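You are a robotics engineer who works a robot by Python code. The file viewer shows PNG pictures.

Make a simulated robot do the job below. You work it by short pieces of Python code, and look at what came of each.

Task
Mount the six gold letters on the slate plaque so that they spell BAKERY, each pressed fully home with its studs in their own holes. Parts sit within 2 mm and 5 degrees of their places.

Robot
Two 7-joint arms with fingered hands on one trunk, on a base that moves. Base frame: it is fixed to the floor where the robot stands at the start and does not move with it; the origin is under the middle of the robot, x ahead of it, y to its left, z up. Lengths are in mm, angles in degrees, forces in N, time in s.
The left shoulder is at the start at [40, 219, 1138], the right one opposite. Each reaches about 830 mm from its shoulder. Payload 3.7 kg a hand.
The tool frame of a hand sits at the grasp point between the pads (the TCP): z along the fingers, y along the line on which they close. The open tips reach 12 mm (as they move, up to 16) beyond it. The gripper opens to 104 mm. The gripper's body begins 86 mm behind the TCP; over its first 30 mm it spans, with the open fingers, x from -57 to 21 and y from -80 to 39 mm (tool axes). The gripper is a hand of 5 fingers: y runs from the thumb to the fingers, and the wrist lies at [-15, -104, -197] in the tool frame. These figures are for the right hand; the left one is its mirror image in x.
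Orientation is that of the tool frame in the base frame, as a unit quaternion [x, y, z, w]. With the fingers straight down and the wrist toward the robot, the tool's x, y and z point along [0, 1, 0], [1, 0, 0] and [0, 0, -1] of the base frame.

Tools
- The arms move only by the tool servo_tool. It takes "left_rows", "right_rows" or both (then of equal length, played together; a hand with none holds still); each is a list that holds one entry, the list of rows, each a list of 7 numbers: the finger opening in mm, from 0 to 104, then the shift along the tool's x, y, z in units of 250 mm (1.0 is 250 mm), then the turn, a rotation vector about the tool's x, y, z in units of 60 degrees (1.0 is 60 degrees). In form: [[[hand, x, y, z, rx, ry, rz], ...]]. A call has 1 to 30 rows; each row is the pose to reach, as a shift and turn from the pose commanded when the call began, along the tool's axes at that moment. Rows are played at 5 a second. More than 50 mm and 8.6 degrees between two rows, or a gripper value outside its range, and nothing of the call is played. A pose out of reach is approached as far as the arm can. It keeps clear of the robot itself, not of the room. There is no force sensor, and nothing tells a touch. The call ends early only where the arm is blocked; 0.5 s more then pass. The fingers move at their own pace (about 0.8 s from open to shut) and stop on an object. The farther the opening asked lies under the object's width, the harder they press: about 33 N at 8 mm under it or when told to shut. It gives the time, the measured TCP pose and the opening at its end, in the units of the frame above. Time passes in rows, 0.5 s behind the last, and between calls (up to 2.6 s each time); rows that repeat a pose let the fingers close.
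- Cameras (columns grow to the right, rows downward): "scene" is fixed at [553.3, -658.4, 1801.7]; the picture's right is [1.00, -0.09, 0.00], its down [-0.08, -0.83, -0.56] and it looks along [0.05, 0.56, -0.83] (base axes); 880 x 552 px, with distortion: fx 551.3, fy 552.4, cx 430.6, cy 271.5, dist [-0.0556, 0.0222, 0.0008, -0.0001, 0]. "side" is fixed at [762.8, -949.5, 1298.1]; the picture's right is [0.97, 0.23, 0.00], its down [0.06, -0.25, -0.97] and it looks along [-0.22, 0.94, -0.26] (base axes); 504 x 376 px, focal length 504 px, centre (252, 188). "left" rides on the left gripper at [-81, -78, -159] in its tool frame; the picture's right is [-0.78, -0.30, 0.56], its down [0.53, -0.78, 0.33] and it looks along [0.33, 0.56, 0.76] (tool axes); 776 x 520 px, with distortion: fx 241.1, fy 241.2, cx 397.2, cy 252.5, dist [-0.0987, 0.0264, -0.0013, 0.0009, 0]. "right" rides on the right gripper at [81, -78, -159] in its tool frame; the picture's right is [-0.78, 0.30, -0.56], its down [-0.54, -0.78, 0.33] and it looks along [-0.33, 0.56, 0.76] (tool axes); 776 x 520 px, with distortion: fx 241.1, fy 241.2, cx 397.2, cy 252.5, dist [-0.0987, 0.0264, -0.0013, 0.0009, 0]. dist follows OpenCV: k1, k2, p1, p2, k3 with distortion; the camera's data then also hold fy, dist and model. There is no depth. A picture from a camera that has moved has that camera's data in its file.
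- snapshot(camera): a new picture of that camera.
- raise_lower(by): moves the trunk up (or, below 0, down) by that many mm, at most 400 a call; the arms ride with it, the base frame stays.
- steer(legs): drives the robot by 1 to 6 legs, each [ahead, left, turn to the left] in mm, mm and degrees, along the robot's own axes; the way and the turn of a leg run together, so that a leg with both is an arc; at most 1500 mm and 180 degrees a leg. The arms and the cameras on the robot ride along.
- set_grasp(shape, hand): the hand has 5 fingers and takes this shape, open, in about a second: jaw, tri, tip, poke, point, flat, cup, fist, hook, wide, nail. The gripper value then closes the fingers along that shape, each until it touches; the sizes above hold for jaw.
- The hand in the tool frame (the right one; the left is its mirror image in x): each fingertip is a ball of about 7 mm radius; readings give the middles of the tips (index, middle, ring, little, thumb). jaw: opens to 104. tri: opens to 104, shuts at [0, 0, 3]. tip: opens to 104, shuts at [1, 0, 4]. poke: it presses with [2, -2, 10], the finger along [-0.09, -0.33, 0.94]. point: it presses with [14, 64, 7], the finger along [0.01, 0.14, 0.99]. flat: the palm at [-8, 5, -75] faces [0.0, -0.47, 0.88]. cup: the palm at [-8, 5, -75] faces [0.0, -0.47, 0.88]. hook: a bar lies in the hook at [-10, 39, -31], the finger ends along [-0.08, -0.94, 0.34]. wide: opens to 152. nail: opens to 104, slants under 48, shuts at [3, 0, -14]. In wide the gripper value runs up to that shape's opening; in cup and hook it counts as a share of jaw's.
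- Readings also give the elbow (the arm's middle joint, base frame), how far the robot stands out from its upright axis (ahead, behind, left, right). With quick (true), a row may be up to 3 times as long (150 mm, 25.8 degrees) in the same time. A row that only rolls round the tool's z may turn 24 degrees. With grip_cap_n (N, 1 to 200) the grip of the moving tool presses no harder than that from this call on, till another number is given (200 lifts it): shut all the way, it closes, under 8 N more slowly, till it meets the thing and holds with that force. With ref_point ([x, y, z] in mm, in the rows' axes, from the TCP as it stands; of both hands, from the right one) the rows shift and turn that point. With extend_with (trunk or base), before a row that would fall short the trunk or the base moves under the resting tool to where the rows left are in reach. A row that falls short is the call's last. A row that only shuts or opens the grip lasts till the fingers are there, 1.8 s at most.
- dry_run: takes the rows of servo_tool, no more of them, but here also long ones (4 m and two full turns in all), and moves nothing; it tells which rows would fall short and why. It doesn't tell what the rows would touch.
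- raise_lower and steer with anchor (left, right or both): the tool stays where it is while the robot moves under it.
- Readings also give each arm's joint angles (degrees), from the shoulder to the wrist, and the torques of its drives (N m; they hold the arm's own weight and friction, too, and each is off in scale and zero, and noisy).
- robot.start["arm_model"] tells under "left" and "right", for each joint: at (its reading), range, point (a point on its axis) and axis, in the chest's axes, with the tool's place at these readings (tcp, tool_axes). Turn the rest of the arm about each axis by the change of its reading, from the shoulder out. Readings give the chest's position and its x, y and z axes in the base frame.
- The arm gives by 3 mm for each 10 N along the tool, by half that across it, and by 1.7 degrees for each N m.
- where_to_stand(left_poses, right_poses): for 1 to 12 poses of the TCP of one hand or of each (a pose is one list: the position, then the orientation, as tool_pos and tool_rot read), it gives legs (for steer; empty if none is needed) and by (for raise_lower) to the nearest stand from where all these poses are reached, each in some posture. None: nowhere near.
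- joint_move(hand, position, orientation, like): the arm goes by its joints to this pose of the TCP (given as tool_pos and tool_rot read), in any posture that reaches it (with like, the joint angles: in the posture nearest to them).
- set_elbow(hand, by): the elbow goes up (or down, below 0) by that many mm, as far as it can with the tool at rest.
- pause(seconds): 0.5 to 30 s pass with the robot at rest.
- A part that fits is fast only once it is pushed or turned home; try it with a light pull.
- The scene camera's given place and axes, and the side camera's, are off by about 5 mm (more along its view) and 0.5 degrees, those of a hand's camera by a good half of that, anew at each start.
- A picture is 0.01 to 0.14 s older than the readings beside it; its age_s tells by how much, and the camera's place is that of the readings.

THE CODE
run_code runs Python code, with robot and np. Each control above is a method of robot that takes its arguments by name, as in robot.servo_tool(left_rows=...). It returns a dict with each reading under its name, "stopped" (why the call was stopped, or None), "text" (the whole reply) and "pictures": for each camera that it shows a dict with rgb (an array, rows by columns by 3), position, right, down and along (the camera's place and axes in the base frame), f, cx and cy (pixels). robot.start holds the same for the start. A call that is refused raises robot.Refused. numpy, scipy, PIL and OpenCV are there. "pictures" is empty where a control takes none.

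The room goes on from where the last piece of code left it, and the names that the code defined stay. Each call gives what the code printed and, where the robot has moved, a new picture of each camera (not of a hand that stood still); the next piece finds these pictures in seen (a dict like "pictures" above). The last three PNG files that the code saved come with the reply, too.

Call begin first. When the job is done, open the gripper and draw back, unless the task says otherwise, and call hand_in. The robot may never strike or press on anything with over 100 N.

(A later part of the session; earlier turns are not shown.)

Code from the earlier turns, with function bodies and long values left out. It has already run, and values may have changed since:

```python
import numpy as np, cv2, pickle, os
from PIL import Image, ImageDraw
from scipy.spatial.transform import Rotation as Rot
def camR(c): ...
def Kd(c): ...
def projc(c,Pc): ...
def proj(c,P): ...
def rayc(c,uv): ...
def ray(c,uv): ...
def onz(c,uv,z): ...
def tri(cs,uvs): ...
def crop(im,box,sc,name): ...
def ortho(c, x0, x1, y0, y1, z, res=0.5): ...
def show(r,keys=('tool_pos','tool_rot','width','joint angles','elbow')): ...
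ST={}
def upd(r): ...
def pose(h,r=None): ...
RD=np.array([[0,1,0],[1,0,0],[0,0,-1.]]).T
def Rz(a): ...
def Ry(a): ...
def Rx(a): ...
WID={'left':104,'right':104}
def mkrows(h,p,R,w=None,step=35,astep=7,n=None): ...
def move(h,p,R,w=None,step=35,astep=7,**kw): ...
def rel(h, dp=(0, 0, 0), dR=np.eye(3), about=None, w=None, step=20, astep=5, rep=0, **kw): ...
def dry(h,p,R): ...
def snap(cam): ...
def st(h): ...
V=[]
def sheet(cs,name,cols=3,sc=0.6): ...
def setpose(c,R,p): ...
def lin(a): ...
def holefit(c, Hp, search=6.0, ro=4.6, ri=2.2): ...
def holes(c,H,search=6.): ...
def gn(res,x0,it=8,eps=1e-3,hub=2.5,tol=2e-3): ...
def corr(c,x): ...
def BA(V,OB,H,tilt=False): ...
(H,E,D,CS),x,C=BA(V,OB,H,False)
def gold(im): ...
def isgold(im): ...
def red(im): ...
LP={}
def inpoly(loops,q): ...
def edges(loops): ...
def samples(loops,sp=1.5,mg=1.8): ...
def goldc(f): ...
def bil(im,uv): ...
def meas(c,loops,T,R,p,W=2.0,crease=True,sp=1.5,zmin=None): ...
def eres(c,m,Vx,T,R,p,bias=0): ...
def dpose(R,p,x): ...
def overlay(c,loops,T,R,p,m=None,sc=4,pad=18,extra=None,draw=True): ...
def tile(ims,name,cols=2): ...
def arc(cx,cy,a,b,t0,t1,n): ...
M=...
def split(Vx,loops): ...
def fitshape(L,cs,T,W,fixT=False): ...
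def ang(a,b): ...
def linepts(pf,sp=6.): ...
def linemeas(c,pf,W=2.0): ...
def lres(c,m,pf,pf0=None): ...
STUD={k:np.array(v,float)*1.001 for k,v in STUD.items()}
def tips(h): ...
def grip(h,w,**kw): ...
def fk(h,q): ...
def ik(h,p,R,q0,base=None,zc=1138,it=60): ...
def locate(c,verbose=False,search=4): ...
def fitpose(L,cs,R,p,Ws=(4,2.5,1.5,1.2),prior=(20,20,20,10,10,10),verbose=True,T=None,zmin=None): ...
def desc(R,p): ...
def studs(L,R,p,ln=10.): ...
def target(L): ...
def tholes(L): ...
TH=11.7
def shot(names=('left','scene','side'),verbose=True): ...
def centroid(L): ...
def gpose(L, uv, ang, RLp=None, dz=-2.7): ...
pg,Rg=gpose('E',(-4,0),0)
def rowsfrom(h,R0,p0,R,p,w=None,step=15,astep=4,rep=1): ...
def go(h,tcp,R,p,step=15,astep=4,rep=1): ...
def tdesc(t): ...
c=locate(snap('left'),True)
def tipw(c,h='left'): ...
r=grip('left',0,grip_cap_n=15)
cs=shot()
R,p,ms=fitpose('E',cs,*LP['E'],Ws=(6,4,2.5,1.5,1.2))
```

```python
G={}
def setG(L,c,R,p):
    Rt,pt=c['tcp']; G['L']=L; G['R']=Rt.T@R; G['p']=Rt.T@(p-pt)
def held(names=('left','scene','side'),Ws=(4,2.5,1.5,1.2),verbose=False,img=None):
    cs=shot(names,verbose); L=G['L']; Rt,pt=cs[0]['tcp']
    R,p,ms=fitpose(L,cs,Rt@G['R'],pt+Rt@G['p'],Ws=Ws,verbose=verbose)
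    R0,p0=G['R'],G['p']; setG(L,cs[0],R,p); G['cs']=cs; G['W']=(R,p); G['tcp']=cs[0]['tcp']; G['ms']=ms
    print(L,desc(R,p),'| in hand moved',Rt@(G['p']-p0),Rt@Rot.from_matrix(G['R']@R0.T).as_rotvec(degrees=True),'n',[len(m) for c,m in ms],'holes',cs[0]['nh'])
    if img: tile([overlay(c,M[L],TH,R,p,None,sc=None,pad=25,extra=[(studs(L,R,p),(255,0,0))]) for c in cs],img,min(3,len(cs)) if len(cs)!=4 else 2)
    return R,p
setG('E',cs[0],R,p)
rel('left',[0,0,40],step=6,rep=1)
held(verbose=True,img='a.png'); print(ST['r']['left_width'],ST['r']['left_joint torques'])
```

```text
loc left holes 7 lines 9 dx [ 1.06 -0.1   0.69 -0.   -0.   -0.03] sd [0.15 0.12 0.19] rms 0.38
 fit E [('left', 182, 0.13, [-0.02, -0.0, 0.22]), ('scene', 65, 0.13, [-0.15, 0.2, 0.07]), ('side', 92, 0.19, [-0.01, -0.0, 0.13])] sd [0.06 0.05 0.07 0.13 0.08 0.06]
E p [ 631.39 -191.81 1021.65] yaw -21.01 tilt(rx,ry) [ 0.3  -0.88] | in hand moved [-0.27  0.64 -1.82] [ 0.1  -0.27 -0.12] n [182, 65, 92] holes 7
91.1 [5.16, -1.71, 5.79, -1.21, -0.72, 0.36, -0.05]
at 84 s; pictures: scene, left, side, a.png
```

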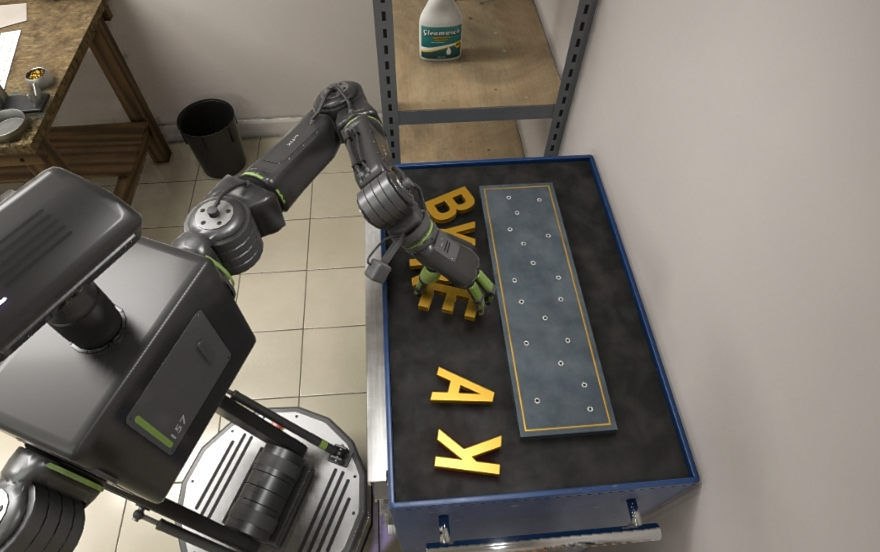

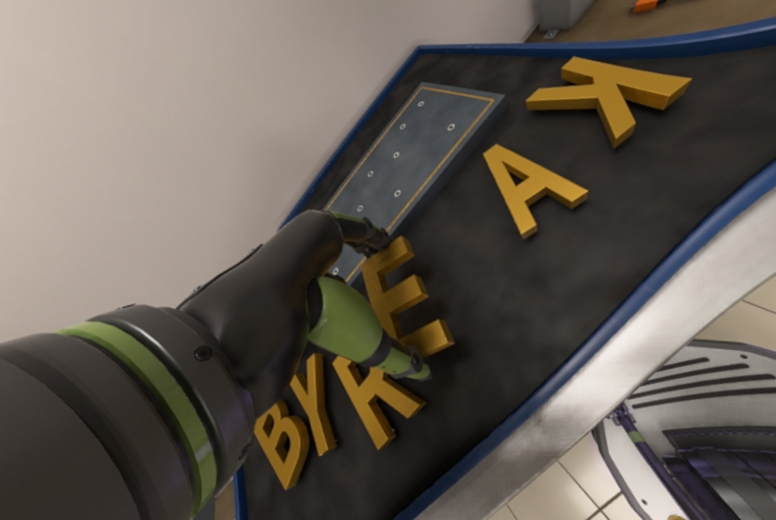

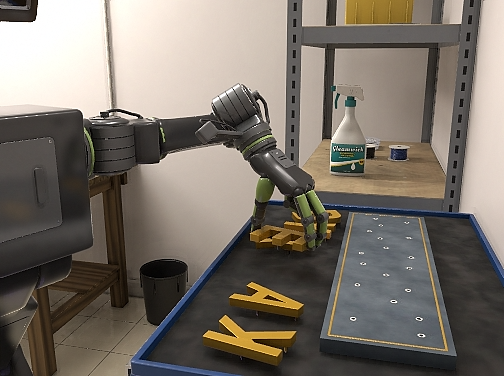

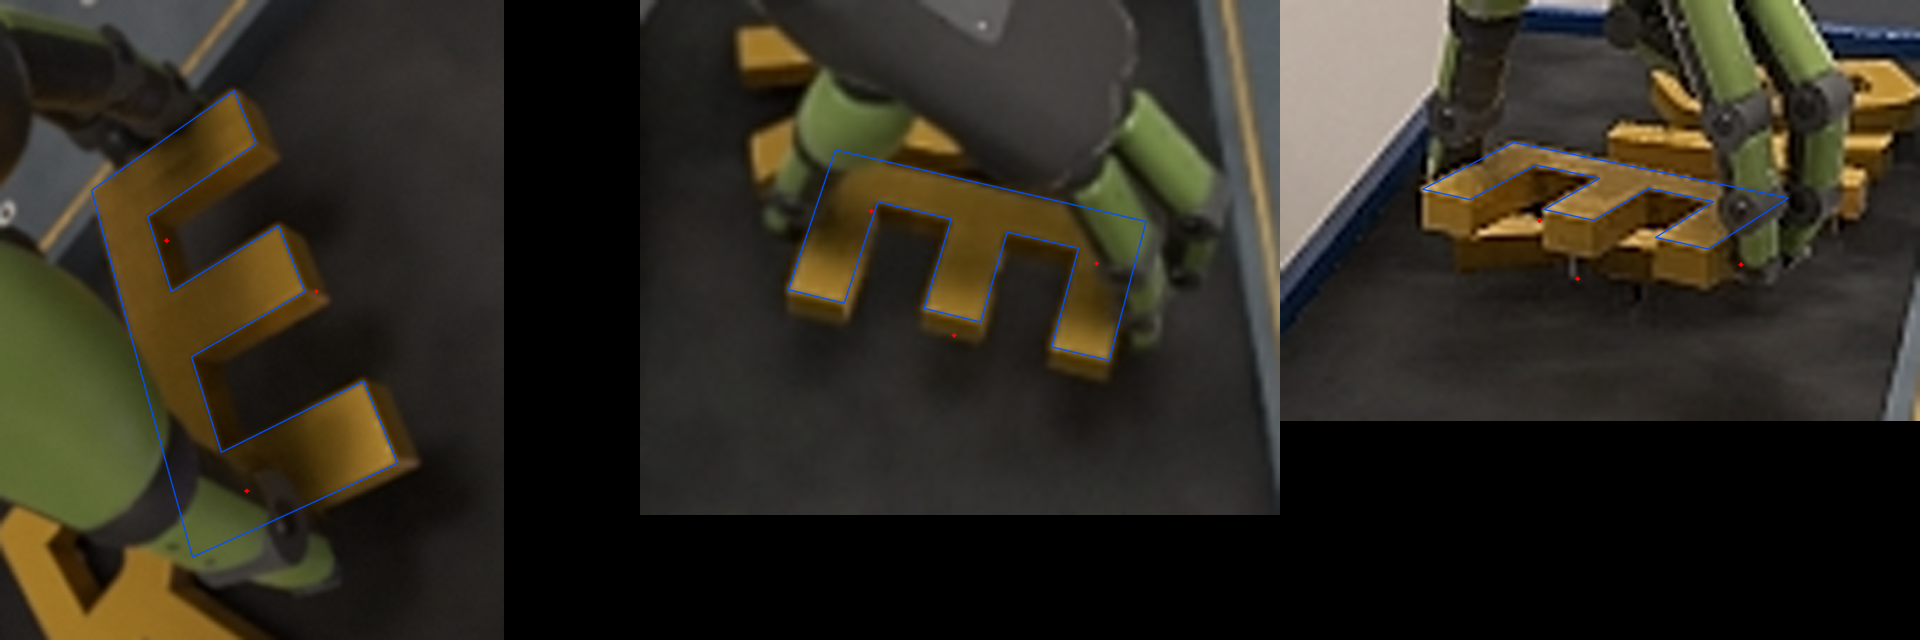

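```python
for cc in (cs,G['cs']):
    Rt,pt=cc[0]['tcp']; print(tdesc(cc[0]['tcp']))
    for sub in (cc[:1],cc[1:],cc):
        R,p,ms=fitpose('E',sub,Rt@G['R'],pt+Rt@G['p']); print('   ',desc(R,p),'in hand',Rt.T@(p-pt))
a=cs[0]['rgb'][225:400,345:470].astype(int); b=G['cs'][0]['rgb'][225:400,345:470].astype(int)
Image.fromarray(np.hstack([a,b,np.clip(128+2*(b-a),0,255)]).astype(np.uint8)).resize((375*4,700),Image.BICUBIC).save('a.png')
```

```text
tcp [ 632.59 -189.1   978.24] yaw -20.80 tilt [ 0.26 -0.  ]
 fit E [('left', 177, 0.11, [0.0, -0.0, 0.26])] sd [0.16 0.09 0.26 0.17 0.17 0.07]
    p [ 631.75 -191.95  981.34] yaw -20.99 tilt(rx,ry) [ 0.44 -0.73] in hand [-2.95  0.22 -3.11]
 fit E [('scene', 53, 0.12, [-0.01, 0.0, 0.0]), ('side', 101, 0.21, [0.01, -0.0, 0.19])] sd [0.1  0.33 0.18 0.23 0.17 0.26]
    p [ 631.26 -191.74  981.51] yaw -20.91 tilt(rx,ry) [ 0.34 -0.74] in hand [-2.92 -0.32 -3.28]
 fit E [('left', 170, 0.13, [-0.01, -0.01, 0.25]), ('scene', 49, 0.12, [-0.05, 0.01, 0.1]), ('side', 95, 0.24, [-0.01, -0.01, 0.18])] sd [0.05 0.05 0.07 0.13 0.09 0.06]
    p [ 631.49 -192.04  981.69] yaw -20.96 tilt(rx,ry) [ 0.29 -0.58] in hand [-3.13  0.   -3.46]
tcp [ 632.76 -189.5  1019.99] yaw -20.71 tilt [ 0.16 -0.03]
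 fit E [('left', 183, 0.13, [0.0, -0.0, 0.23])] sd [0.17 0.09 0.28 0.18 0.18 0.07]
    p [ 631.62 -191.71 1021.37] yaw -21.02 tilt(rx,ry) [ 0.36 -1.  ] in hand [-2.46 -0.29 -1.38]
 fit E [('scene', 65, 0.11, [-0.03, 0.01, 0.06]), ('side', 96, 0.21, [0.03, -0.01, 0.11])] sd [0.1  0.19 0.13 0.24 0.16 0.22]
    p [ 631.08 -192.43 1021.77] yaw -21.39 tilt(rx,ry) [ 0.73 -1.3 ] in hand [-3.32 -0.53 -1.79]
 fit E [('left', 183, 0.13, [-0.03, -0.01, 0.22]), ('scene', 69, 0.13, [-0.11, 0.21, 0.1]), ('side', 93, 0.19, [-0.02, 0.0, 0.15])] sd [0.06 0.05 0.07 0.13 0.08 0.06]
    p [ 631.37 -191.83 1021.68] yaw -21.01 tilt(rx,ry) [ 0.23 -0.88] in hand [-2.66 -0.48 -1.69]
at 84 s; pictures: a.png
```

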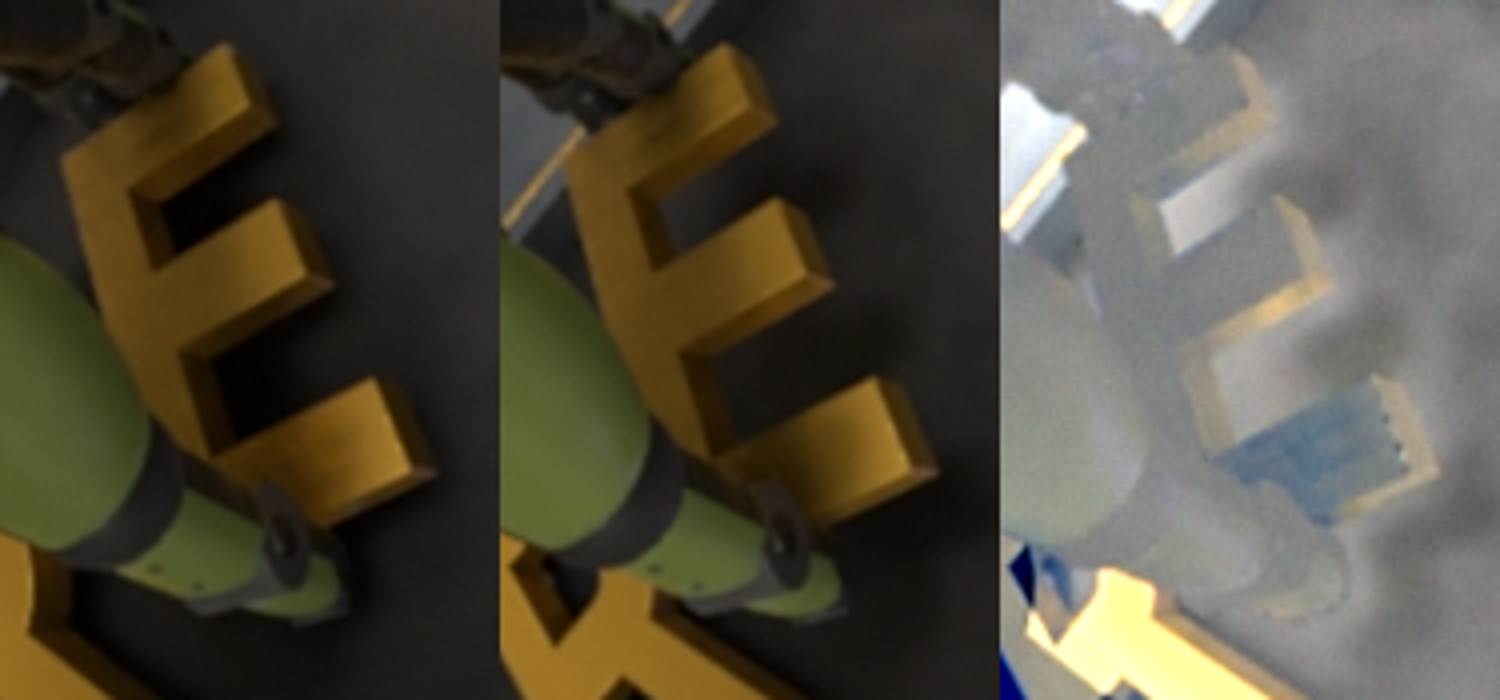

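```python
for n in ('left','right'):
    A=[]
    for c in V:
        if c['name']==n:
            tp=np.array(c['st'][n+'_tool_pos']); Rt=Rot.from_quat(c['st'][n+'_tool_rot']).as_matrix()
            A.append(np.r_[Rt.T@(c['position']-tp),Rot.from_matrix(Rt.T@camR(c)).as_rotvec(degrees=True)])
    A=np.array(A); print(n); print(A); print(A.mean(0),A.std(0))
```

```text
left
[[ -79.85  -78.6  -158.88  -38.57  -38.51 -143.65]
 [ -80.55  -78.95 -158.9   -38.47  -38.37 -143.68]
 [ -81.25  -78.56 -159.1   -38.66  -38.37 -143.7 ]
 [ -81.35  -75.93 -157.64  -38.58  -38.43 -143.6 ]
 [ -78.73  -77.55 -156.36  -38.45  -38.48 -143.69]
 [ -80.51  -77.35 -158.99  -38.55  -38.48 -143.56]
 [ -80.5   -78.7  -158.38  -38.64  -38.63 -143.54]
 [ -81.33  -77.35 -159.16  -38.65  -38.62 -143.53]
 [ -81.15  -77.56 -158.78  -38.69  -38.47 -143.47]
 [ -80.52  -77.   -158.71  -38.39  -38.31 -143.57]
 [ -82.1   -78.2  -159.    -38.69  -38.45 -143.63]
 [ -80.32  -78.81 -158.66  -38.5   -38.45 -143.7 ]
 [ -81.86  -78.91 -158.66  -38.72  -38.45 -143.51]]
[ -80.77  -77.96 -158.56  -38.58  -38.46 -143.6 ] [0.85 0.88 0.74 0.1  0.09 0.08]
right
[[  81.47  -77.42 -160.05  -38.73   38.51  143.64]
 [  81.77  -78.82 -158.85  -38.72   38.55  143.69]
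 [  80.16  -77.8  -160.02  -38.41   38.38  143.61]
 [  81.73  -76.28 -160.03  -38.56   38.58  143.72]
 [  80.05  -78.39 -160.97  -38.57   38.54  143.62]
 [  79.31  -79.04 -159.82  -38.41   38.58  143.69]
 [  81.2   -77.84 -160.38  -38.56   38.41  143.72]
 [  80.81  -76.43 -160.72  -38.78   38.61  143.61]
 [  79.84  -78.4  -159.28  -38.8    38.47  143.63]
 [  80.89  -77.45 -160.91  -38.42   38.48  143.8 ]
 [  81.85  -77.03 -157.86  -38.71   38.13  143.78]
 [  79.35  -76.81 -158.58  -38.54   38.44  143.73]]
[  80.7   -77.64 -159.79  -38.6    38.47  143.69] [0.9  0.87 0.93 0.14 0.12 0.06]
at 84 s; pictures: none, as the robot has not moved
```

```python
MT={}
for n,sg in (('left',-1),('right',1)):
    Rm=Rot.from_rotvec([-38.59,38.465*sg,143.64*sg],degrees=True).as_matrix(); pm=np.array([80.8*sg,-77.8,-159.1])
    MT[n]=(Rm@Rot.from_rotvec(E[n][3:],degrees=True).as_matrix(),pm+Rm@E[n][:3])
_locate=locate
def locate(c,verbose=False,search=4):
    cc=_locate(c,verbose,search)
    if c['name'] in MT:
        Rm,pm=MT[c['name']]; Rt=camR(cc)@Rm.T; cc['tcp']=(Rt,cc['position']-Rt@pm)
    return cc
held(); held()
Rr=Rz(35)@Ry(-75)@RD; pc=np.array([470,-500,1100.]); pr=pc-Rr@[81,-78,-159]
print(pr,Rr@[-.33,.56,.76],ik('right',pr,Rr,ST['r']['right_joint angles']))
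print(dry('right',pr,Rr))
```

```text
E p [ 631.36 -191.81 1021.65] yaw -20.99 tilt(rx,ry) [ 0.2  -0.85] | in hand moved [ 0.83 -1.07  1.56] [-0.18  0.06  0.12] n [187, 61, 97] holes 7
E p [ 631.37 -191.81 1021.65] yaw -21.03 tilt(rx,ry) [ 0.3  -0.89] | in hand moved [ 0.03 -0.   -0.05] [ 0.1  -0.06 -0.04] n [174, 71, 96] holes 7
[ 658.8  -466.68 1134.19] [0.91 0.23 0.34] (array([  53.26,   31.19,  -53.24,  106.31, -144.89,   -0.59, -152.12]), np.float64(1.9328852131274408e-13), np.float64(3.00333250065992e-14), array([ 252.37, -746.17,  985.8 ]))
every row is in reach
right fingertips at the last pose, as now bent (base frame): [[670.0, -452.0, 1187.0], [680.0, -465.0, 1191.0], [687.0, -481.0, 1193.0], [680.0, -505.0, 1195.0], [647.0, -475.0, 1077.0]]
at 84 s; pictures: scene, side
```

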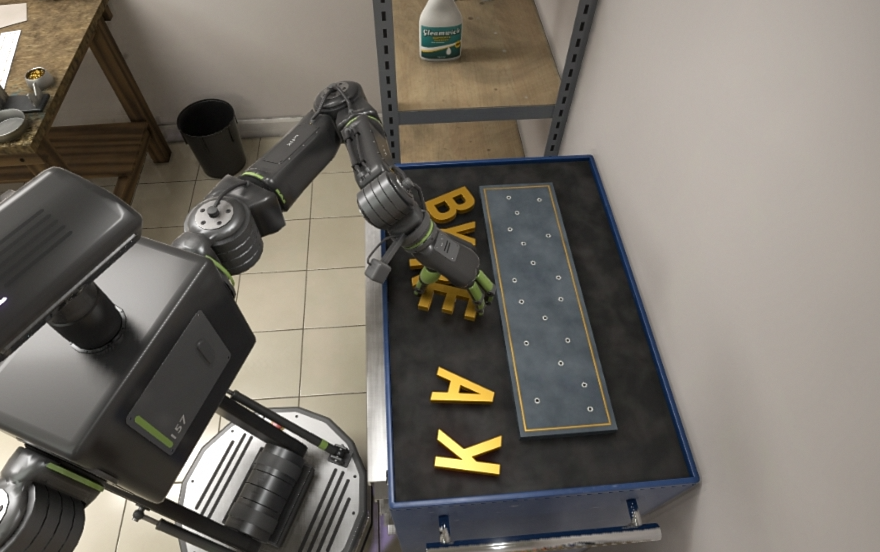

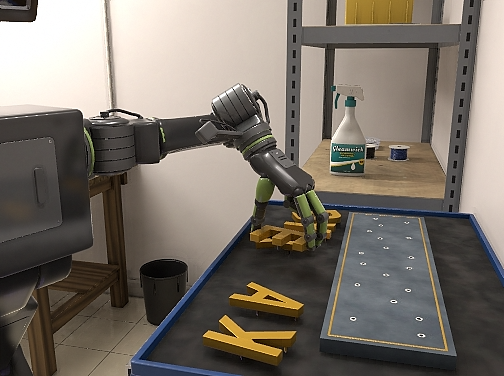

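```python
RI=Rz(35)@Ry(-75)@RD; pcI=np.array([540,-430,1100.]); pI=pcI-RI@[81,-78,-159]; pPark=pI+[-130,-130,25]
print(ik('right',pI,RI,ST['r']['right_joint angles']),ik('right',pPark,RI,ST['r']['right_joint angles']))
pl=pcI+[87,110,78]
ax=np.cross([0,0,-1],(pcI-pl)*[1,1,0]); ax/=np.linalg.norm(ax)
TI=Rot.from_rotvec(ax*25,degrees=True).as_matrix()
for yw in (-21,-45,-90): print(ik('left',pl,TI@Rz(yw)@RD,ST['r']['left_joint angles']))
print(dry('right',pPark,RI)); print(dry('left',pl,TI@Rz(-35)@RD))
```

```text
(array([  57.15,   13.64,  -55.32,   90.74, -148.6 ,    0.36, -155.7 ]), np.float64(1.9691137908567693e-13), np.float64(4.446649085798267e-14), array([ 324.8 , -678.7 ,  983.71])) (array([  54.77,   48.35,  -52.46,  115.8 , -139.05,   -4.86, -146.81]), np.float64(1.3406493525361332e-13), np.float64(2.889968481056012e-14), array([ 181.8 , -797.01, 1024.97]))
(array([112.83,  58.29, -73.61, 110.77,  98.7 , -85.32,  69.14]), np.float64(1.6140428288623166e-13), np.float64(3.169763581856506e-14), array([ 551.92,   50.69, 1218.84]))
(array([101.38,  62.07, -63.35, 109.49, 104.39, -76.41,  42.02]), np.float64(1.3923737144427707e-13), np.float64(1.906605659473049e-14), array([ 550.63,   64.62, 1183.83]))
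(array([ 85.7 ,  57.72, -49.62,  96.58, 125.08, -77.44, -12.83]), np.float64(2.4116620165382783e-13), np.float64(1.7084381026948708e-14), array([ 566.87,   43.96, 1141.92]))
every row is in reach
right fingertips at the last pose, as now bent (base frame): [[610.0, -512.0, 1212.0], [620.0, -525.0, 1216.0], [627.0, -541.0, 1218.0], [620.0, -565.0, 1220.0], [587.0, -535.0, 1101.0]]
every row is in reach
left fingertips at the last pose, as now bent (base frame): [[664.0, -357.0, 1175.0], [674.0, -344.0, 1168.0], [654.0, -276.0, 1225.0], [661.0, -266.0, 1224.0], [583.0, -289.0, 1175.0]]
at 84 s; pictures: scene, side
```

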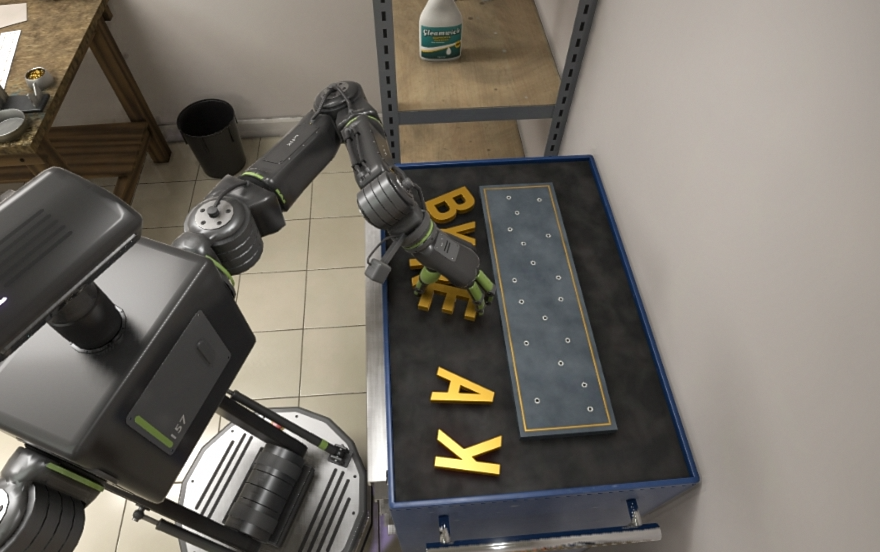

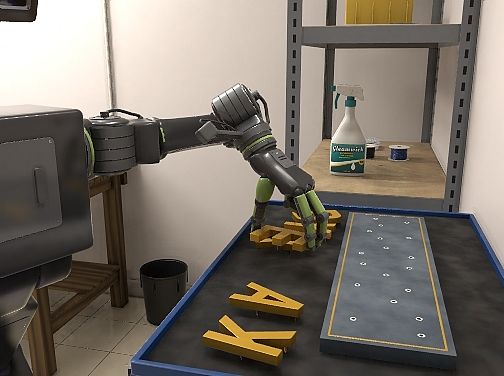

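```python
move('right',pPark,RI); st('right')
move('left',[630,-200,1080],Rz(-21)@RD,step=20,astep=4)
move('left',pl,TI@Rz(-35)@RD,step=20,astep=4); st('left')
```

```text
right p [ 598.9 -527.2 1158.4] rv [ 22.87 -72.51  29.85] w 98.1 q [52.9, 46.3, -49.6, 116.1, -164.8, -3.0, -122.6] elb [185.1, -792.8, 1012.7]
left p [ 626.4 -318.  1179.1] rv [-24.32   9.05 -34.44] w 91.9 q [103.4, 61.3, -62.9, 110.4, 101.1, -81.6, 53.3] elb [550.8, 58.1, 1188.3]
at 92 s; pictures: scene, right, left, side
```

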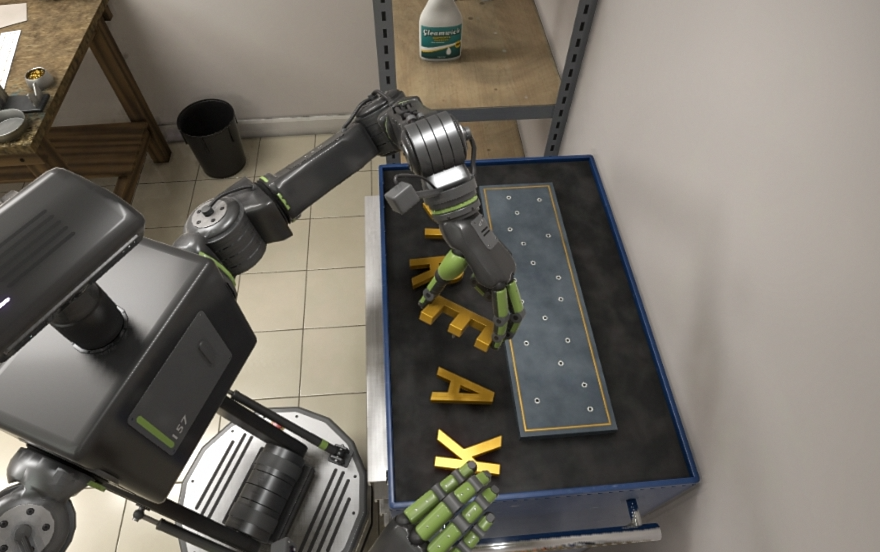

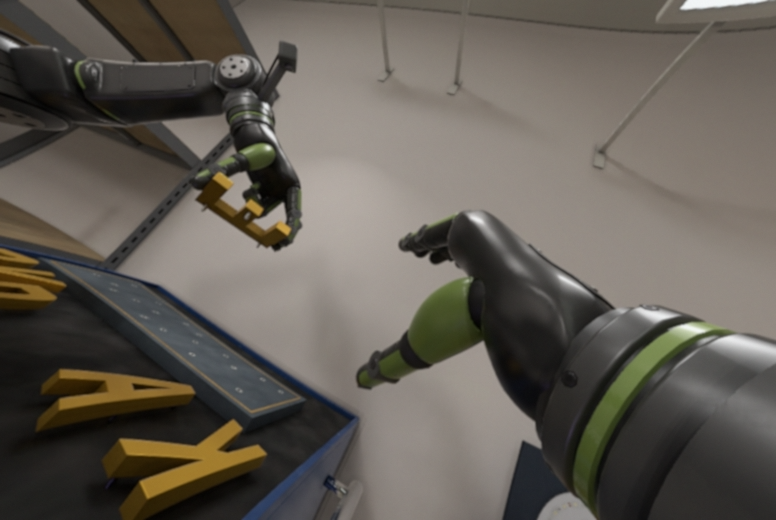

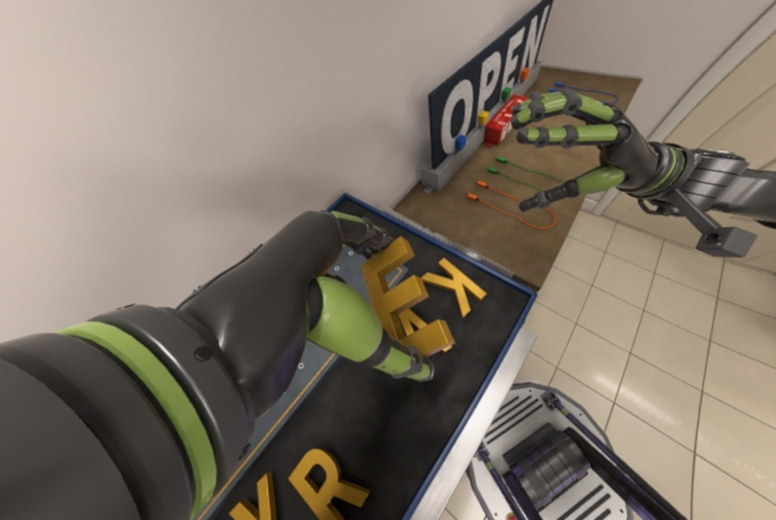

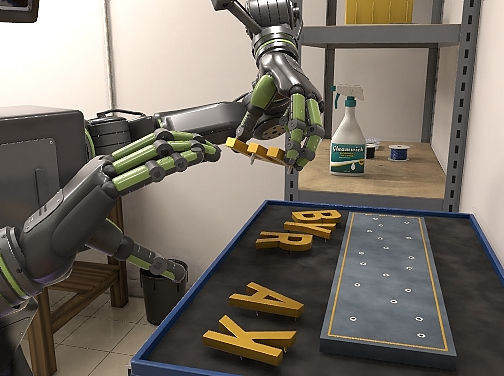

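```python
move('right',pI,RI,step=25); upd(robot.pause(seconds=0.5)); st('right')
R,p=held(('left','right','scene','side'),verbose=True)
cr=G['cs'][1]
R2,p2,ms=fitpose('E',[cr],R,p); print(desc(R2,p2))
im=overlay(cr,M['E'],TH,R2,p2,ms[0][1],sc=7,pad=20,extra=[(studs('E',R2,p2),(255,0,0)),(studs('E',R2,p2,0),(0,255,255))]); Image.fromarray(im).save('a.png')
```

```text
right p [ 728.8 -396.6 1134.2] rv [ 22.78 -72.58  29.84] w 98.1 q [57.4, 13.2, -55.3, 91.2, -165.1, 1.1, -139.5] elb [326.1, -681.1, 982.6]
 loc left holes 3 lines 7 dx [-1.19 -0.02  0.48  0.1   0.02 -0.24] sd [0.31 0.44 0.35] rms 0.7
 loc right holes 18 lines 43 dx [-0.49 -0.27 -0.   -0.06  0.1  -0.03] sd [0.08 0.03 0.05] rms 1.4
 fit E [('left', 175, 0.2, [0.03, -0.01, 0.14]), ('right', 192, 0.16, [-0.02, -0.0, 0.07]), ('scene', 77, 0.09, [-0.53, -0.01, 0.14]), ('side', 52, 0.2, [0.01, -0.07, 0.07])] sd [0.02 0.03 0.03 0.07 0.05 0.04]
E p [ 627.62 -319.03 1182.9 ] yaw -35.56 tilt(rx,ry) [-20.19  15.32] | in hand moved [-0.33  0.65 -0.04] [-0.81  0.82 -0.1 ] n [175, 192, 77, 52] holes 3
 fit E [('right', 210, 0.16, [-0.0, -0.0, 0.12])] sd [0.04 0.06 0.04 0.08 0.07 0.09]
p [ 627.81 -318.66 1183.06] yaw -35.26 tilt(rx,ry) [-20.59  15.19]
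at 94 s; pictures: scene, right, side, a.png
```

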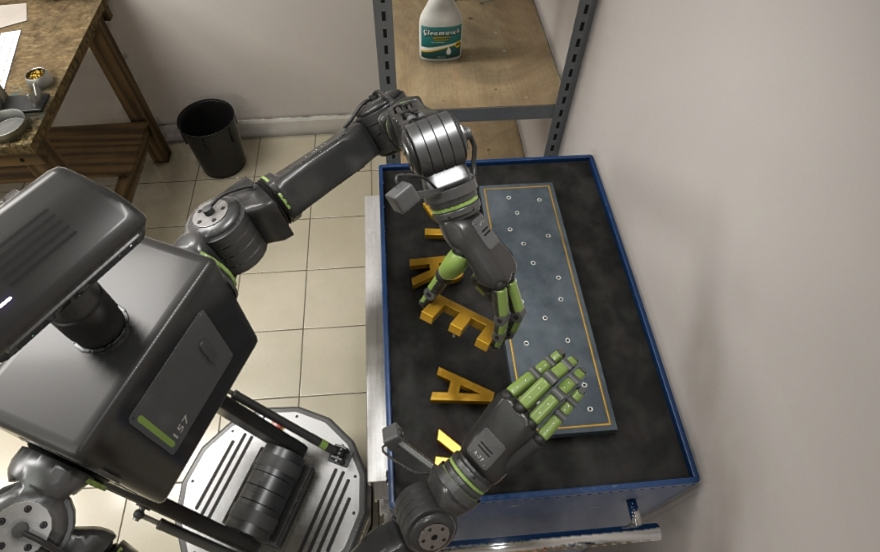

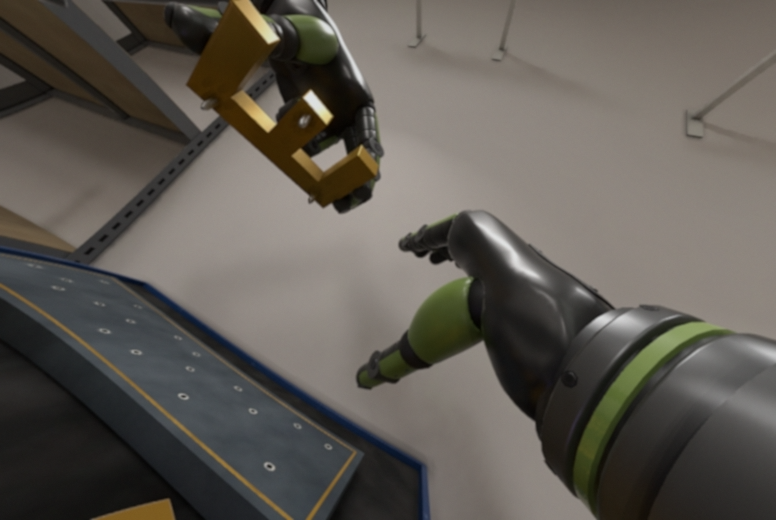

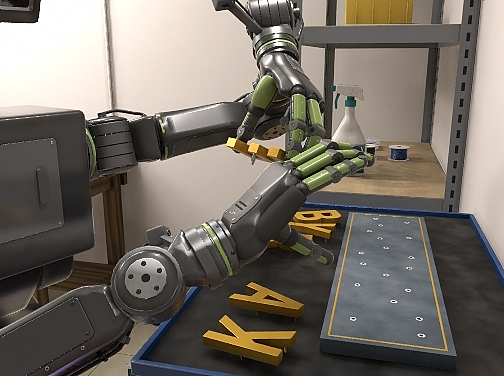

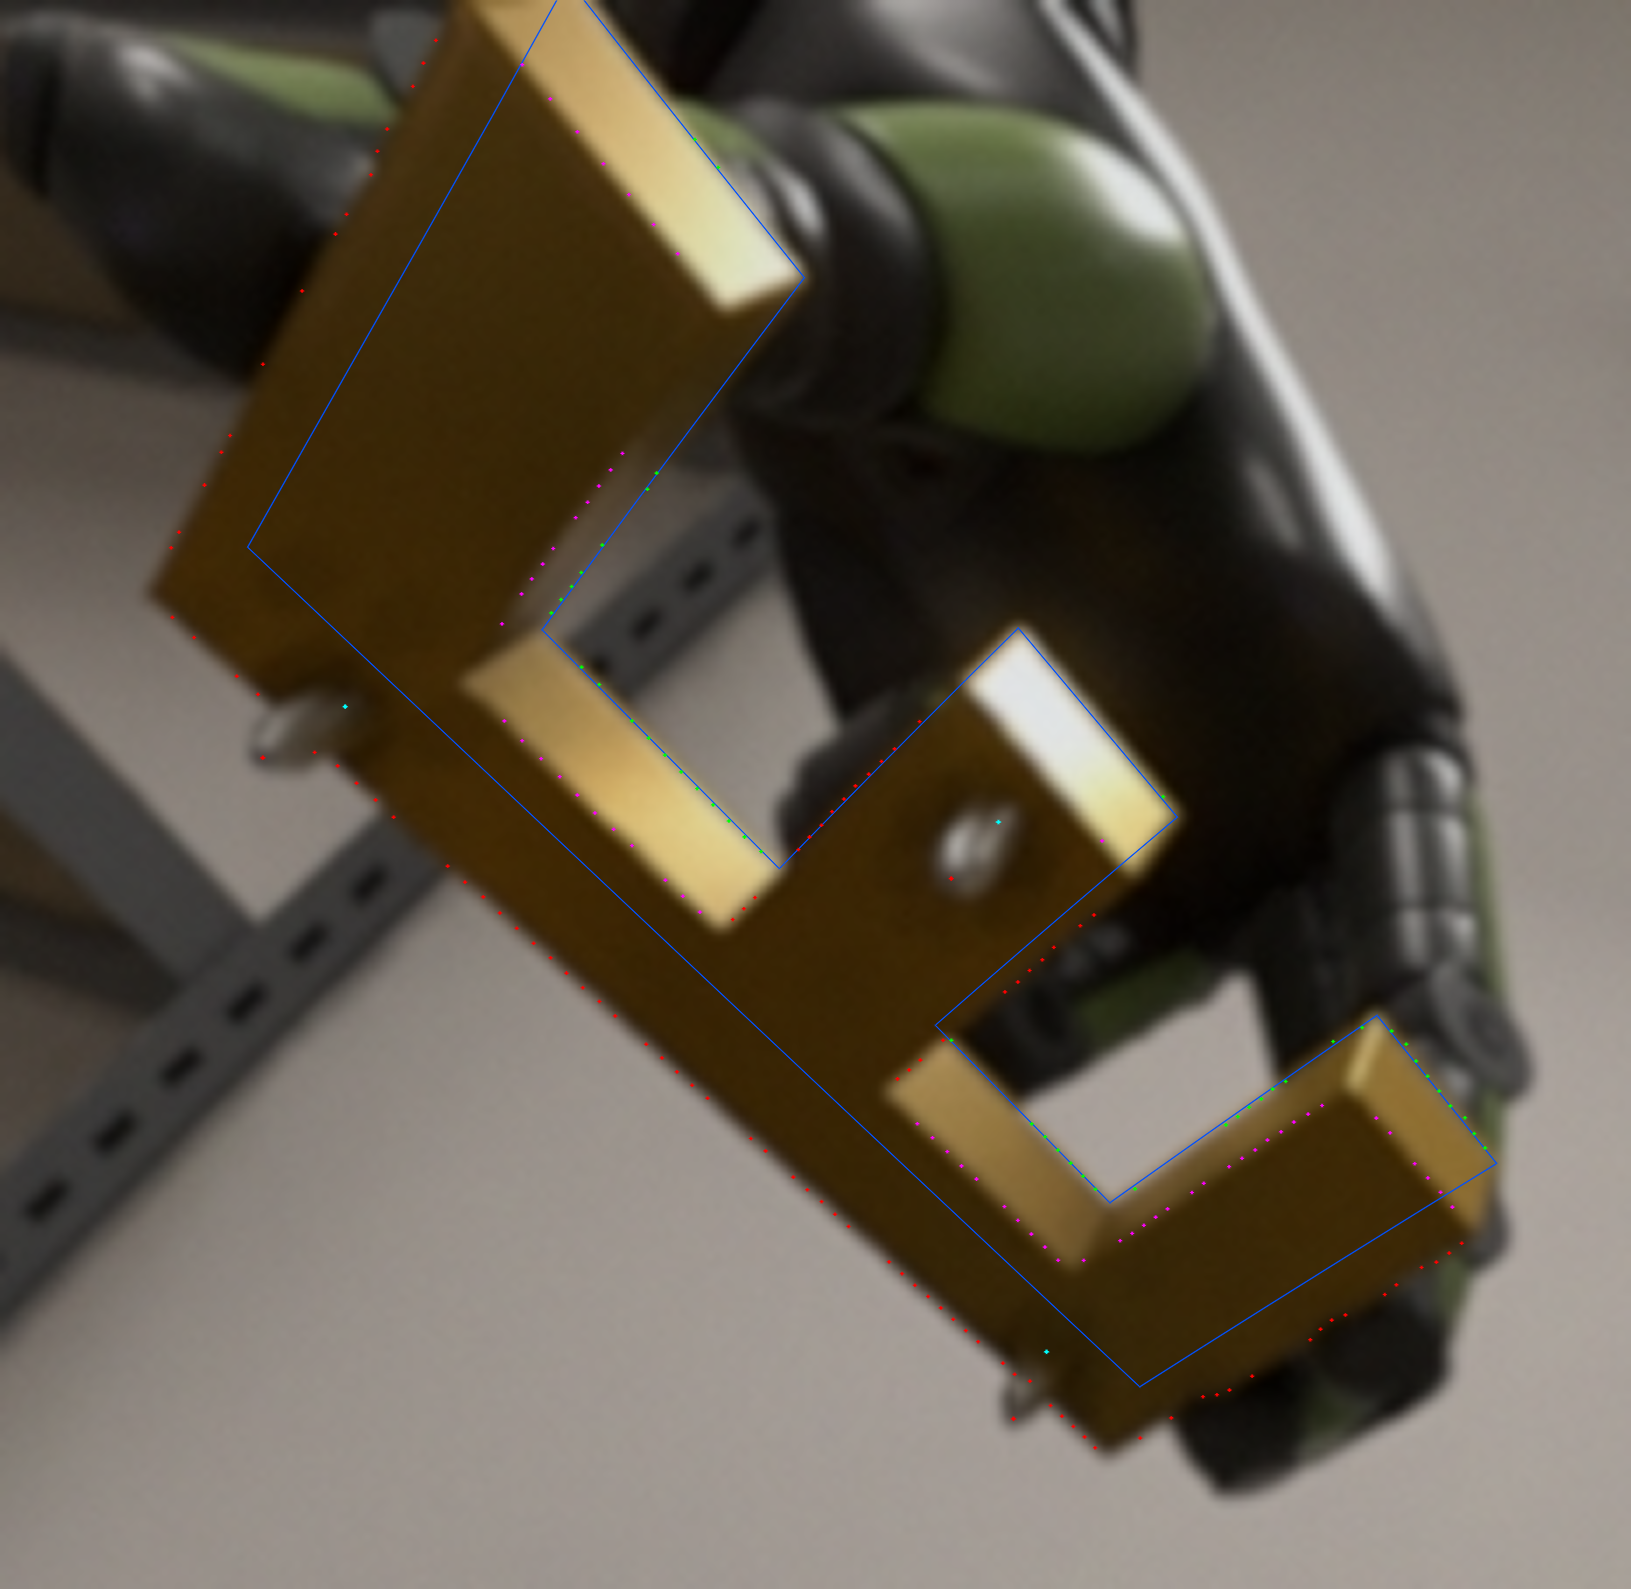

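```python
def studview(c,L,R,p,half=7,px=20):
    ims=[]; Cc=R.T@(c['position']-p)
    for s in STUD[L]:
        o=np.r_[s,-TH-5]; d=Cc-o; d/=np.linalg.norm(d)
        ex=np.cross([0,0,1.],d); ex/=np.linalg.norm(ex); ey=np.cross(d,ex)
        g=np.arange(-half*px,half*px)/px; A,B=np.meshgrid(g,-g)
        Pl=o+A[...,None]*ex+B[...,None]*ey
        uv=proj(c,Pl@R.T+p).astype(np.float32); im=cv2.remap(c['rgb'],uv[...,0],uv[...,1],cv2.INTER_CUBIC)
        im=(255*(im/255.)**0.7).astype(np.uint8)
        def f(X):
            X=np.atleast_2d(X); t=((o-Cc)@d)/((X-Cc)@d); Y=Cc+(X-Cc)*t[:,None]-o
            return np.round(np.c_[(Y@ex+half)*px,(half-Y@ey)*px]*16).astype(np.int32)
        th=np.linspace(0,2*np.pi,40)
        for z,r_,col in ((0,2,(0,255,255)),(-10,1,(255,0,0))):
            cv2.polylines(im,[f(np.c_[s[0]+r_*np.cos(th),s[1]+r_*np.sin(th),0*th-TH+z])],True,col,1,cv2.LINE_AA,4)
        for sg in(-2,2): cv2.polylines(im,[f(np.array([np.r_[s,-TH]+ex*sg,np.r_[s,-TH-8]+ex*sg]))],False,(0,255,255),1,cv2.LINE_AA,4)
        cv2.putText(im,'%s ex=%.1f,%.1f'%(np.round(s).astype(int).tolist(),ex[0],ex[1]),(4,14),0,0.45,(255,255,255),1)
        ims.append(im)
    return ims
ims=studview(cr,'E',R2,p2)
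def inspect_at(dp,yw,tilt):
    Tq=Rot.from_rotvec(ax*tilt,degrees=True).as_matrix()
    move('left',pl+dp,Tq@Rz(yw)@RD,step=20,astep=4); upd(robot.pause(seconds=0.5))
    R,p=held(('left','right','scene','side')); cr=G['cs'][1]; R2,p2,ms=fitpose(G['L'],[cr],R,p)
    return studview(cr,G['L'],R2,p2)
ims+=inspect_at([10,20,-10],-95,20)
tile(ims,'a.png',3)
```

```text
E p [ 634.72 -299.99 1171.16] yaw -94.24 tilt(rx,ry) [-15.29  12.22] | in hand moved [-0.61  0.75  0.49] [ 0.11 -0.64 -0.19] n [165, 106, 50] holes 6
 fit E [('right', 123, 0.09, [-0.0, -0.0, 0.17])] sd [0.15 0.19 0.09 0.07 0.17 0.08]
at 99 s; pictures: scene, left, side, a.png
```

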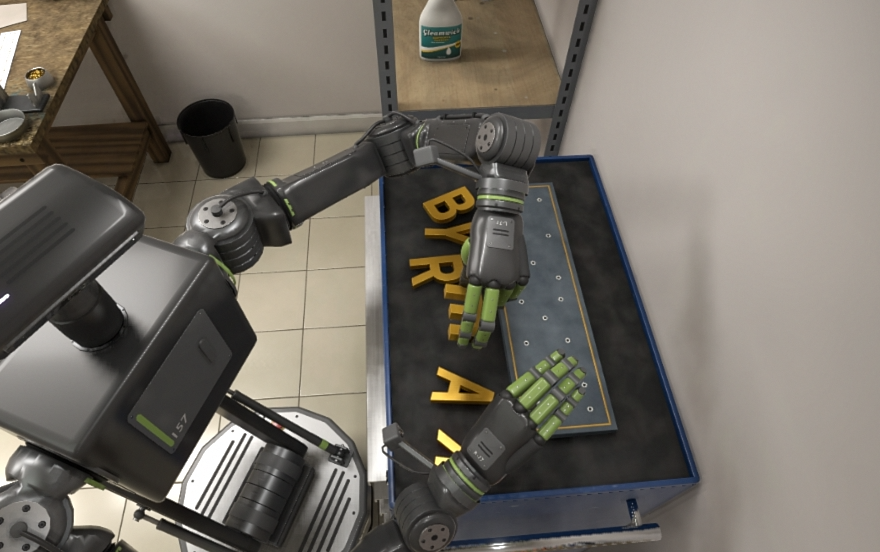

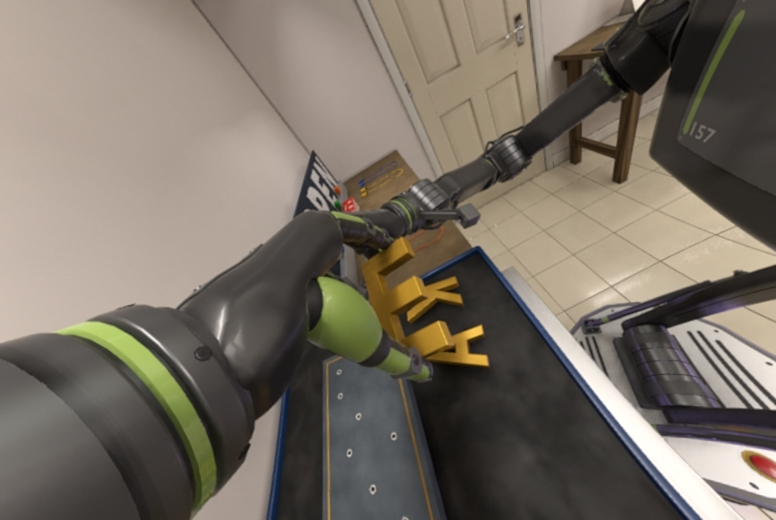

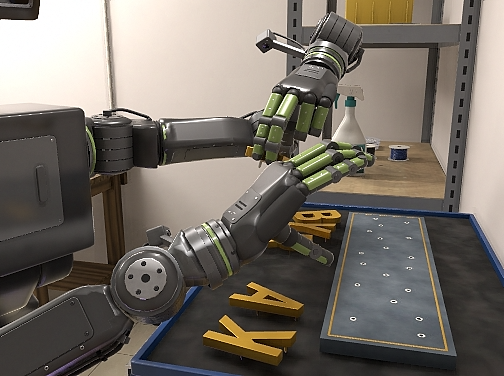

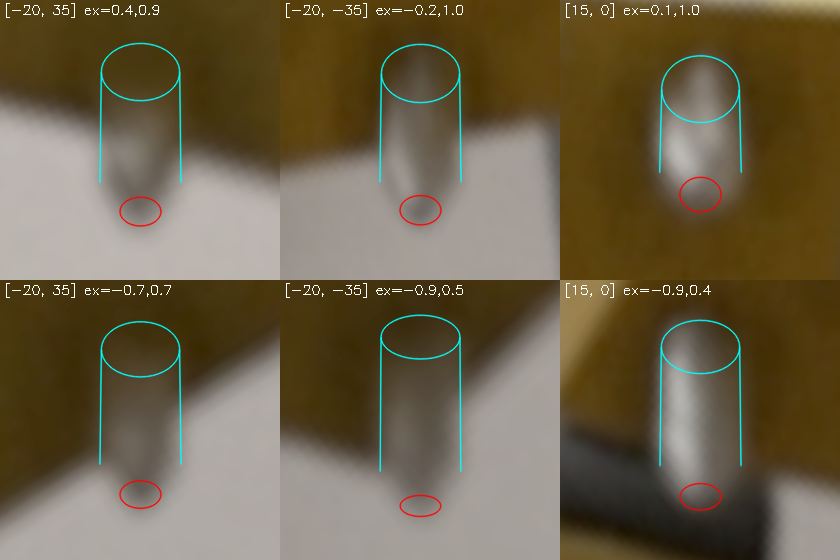

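```python
move('right',pPark,RI,step=30)
def want(L,h):
    # letter pose with the stud tips h above the plaque
    R,p=target(L); return R,p+[0,0,10+h]
def tcpfor(R,p):
    Rt=R@G['R'].T; return Rt,p-Rt@G['p']
def err(L=None):
    L=L or G['L']; R,p=G['W']; d=studs(L,R,p)-tholes(L); print('   stud tips - holes',np.round(d,2).tolist()); return d
Rt,pt=tcpfor(*want('E',60)); move('left',pt,Rt,step=20,astep=5)
held(); Rt,pt=tcpfor(*want('E',15)); go('left',G['tcp'],Rt,pt,step=10); held(verbose=True,img='a.png'); err(); st('left')
```

```text
E p [ 793.24 -202.03 1058.78] yaw -0.98 tilt(rx,ry) [ 0.28 -0.15] | in hand moved [ 0.18  0.63 -1.05] [ 0.17 -0.29  0.25] n [179, 93, 61] holes 11
 loc left holes 10 lines 34 dx [ 1.33 -0.7  -0.05 -0.13 -0.02 -0.08] sd [0.03 0.02 0.03] rms 0.79
 fit E [('left', 189, 0.13, [-0.0, 0.0, 0.21]), ('scene', 61, 0.19, [-0.02, 0.02, 0.08]), ('side', 82, 0.14, [0.02, -0.01, 0.04])] sd [0.06 0.07 0.1  0.14 0.08 0.06]
E p [ 795.19 -204.27 1018.12] yaw -0.93 tilt(rx,ry) [-0.48  0.01] | in hand moved [ 0.04 -0.26  0.31] [-0.32  0.19  0.13] n [189, 61, 82] holes 10
   stud tips - holes [[0.88, -0.05, 16.34], [0.96, -0.32, 16.34], [1.06, -0.24, 16.64]]
left p [ 795.8 -200.6 1015.4] rv [-0.16  0.49 -0.81] w 92.0 q [83.1, 63.1, -68.7, 103.1, 58.0, -87.6, 60.0] elb [550.0, 62.8, 1138.6]
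at 106 s; pictures: scene, right, left, side, a.png
```

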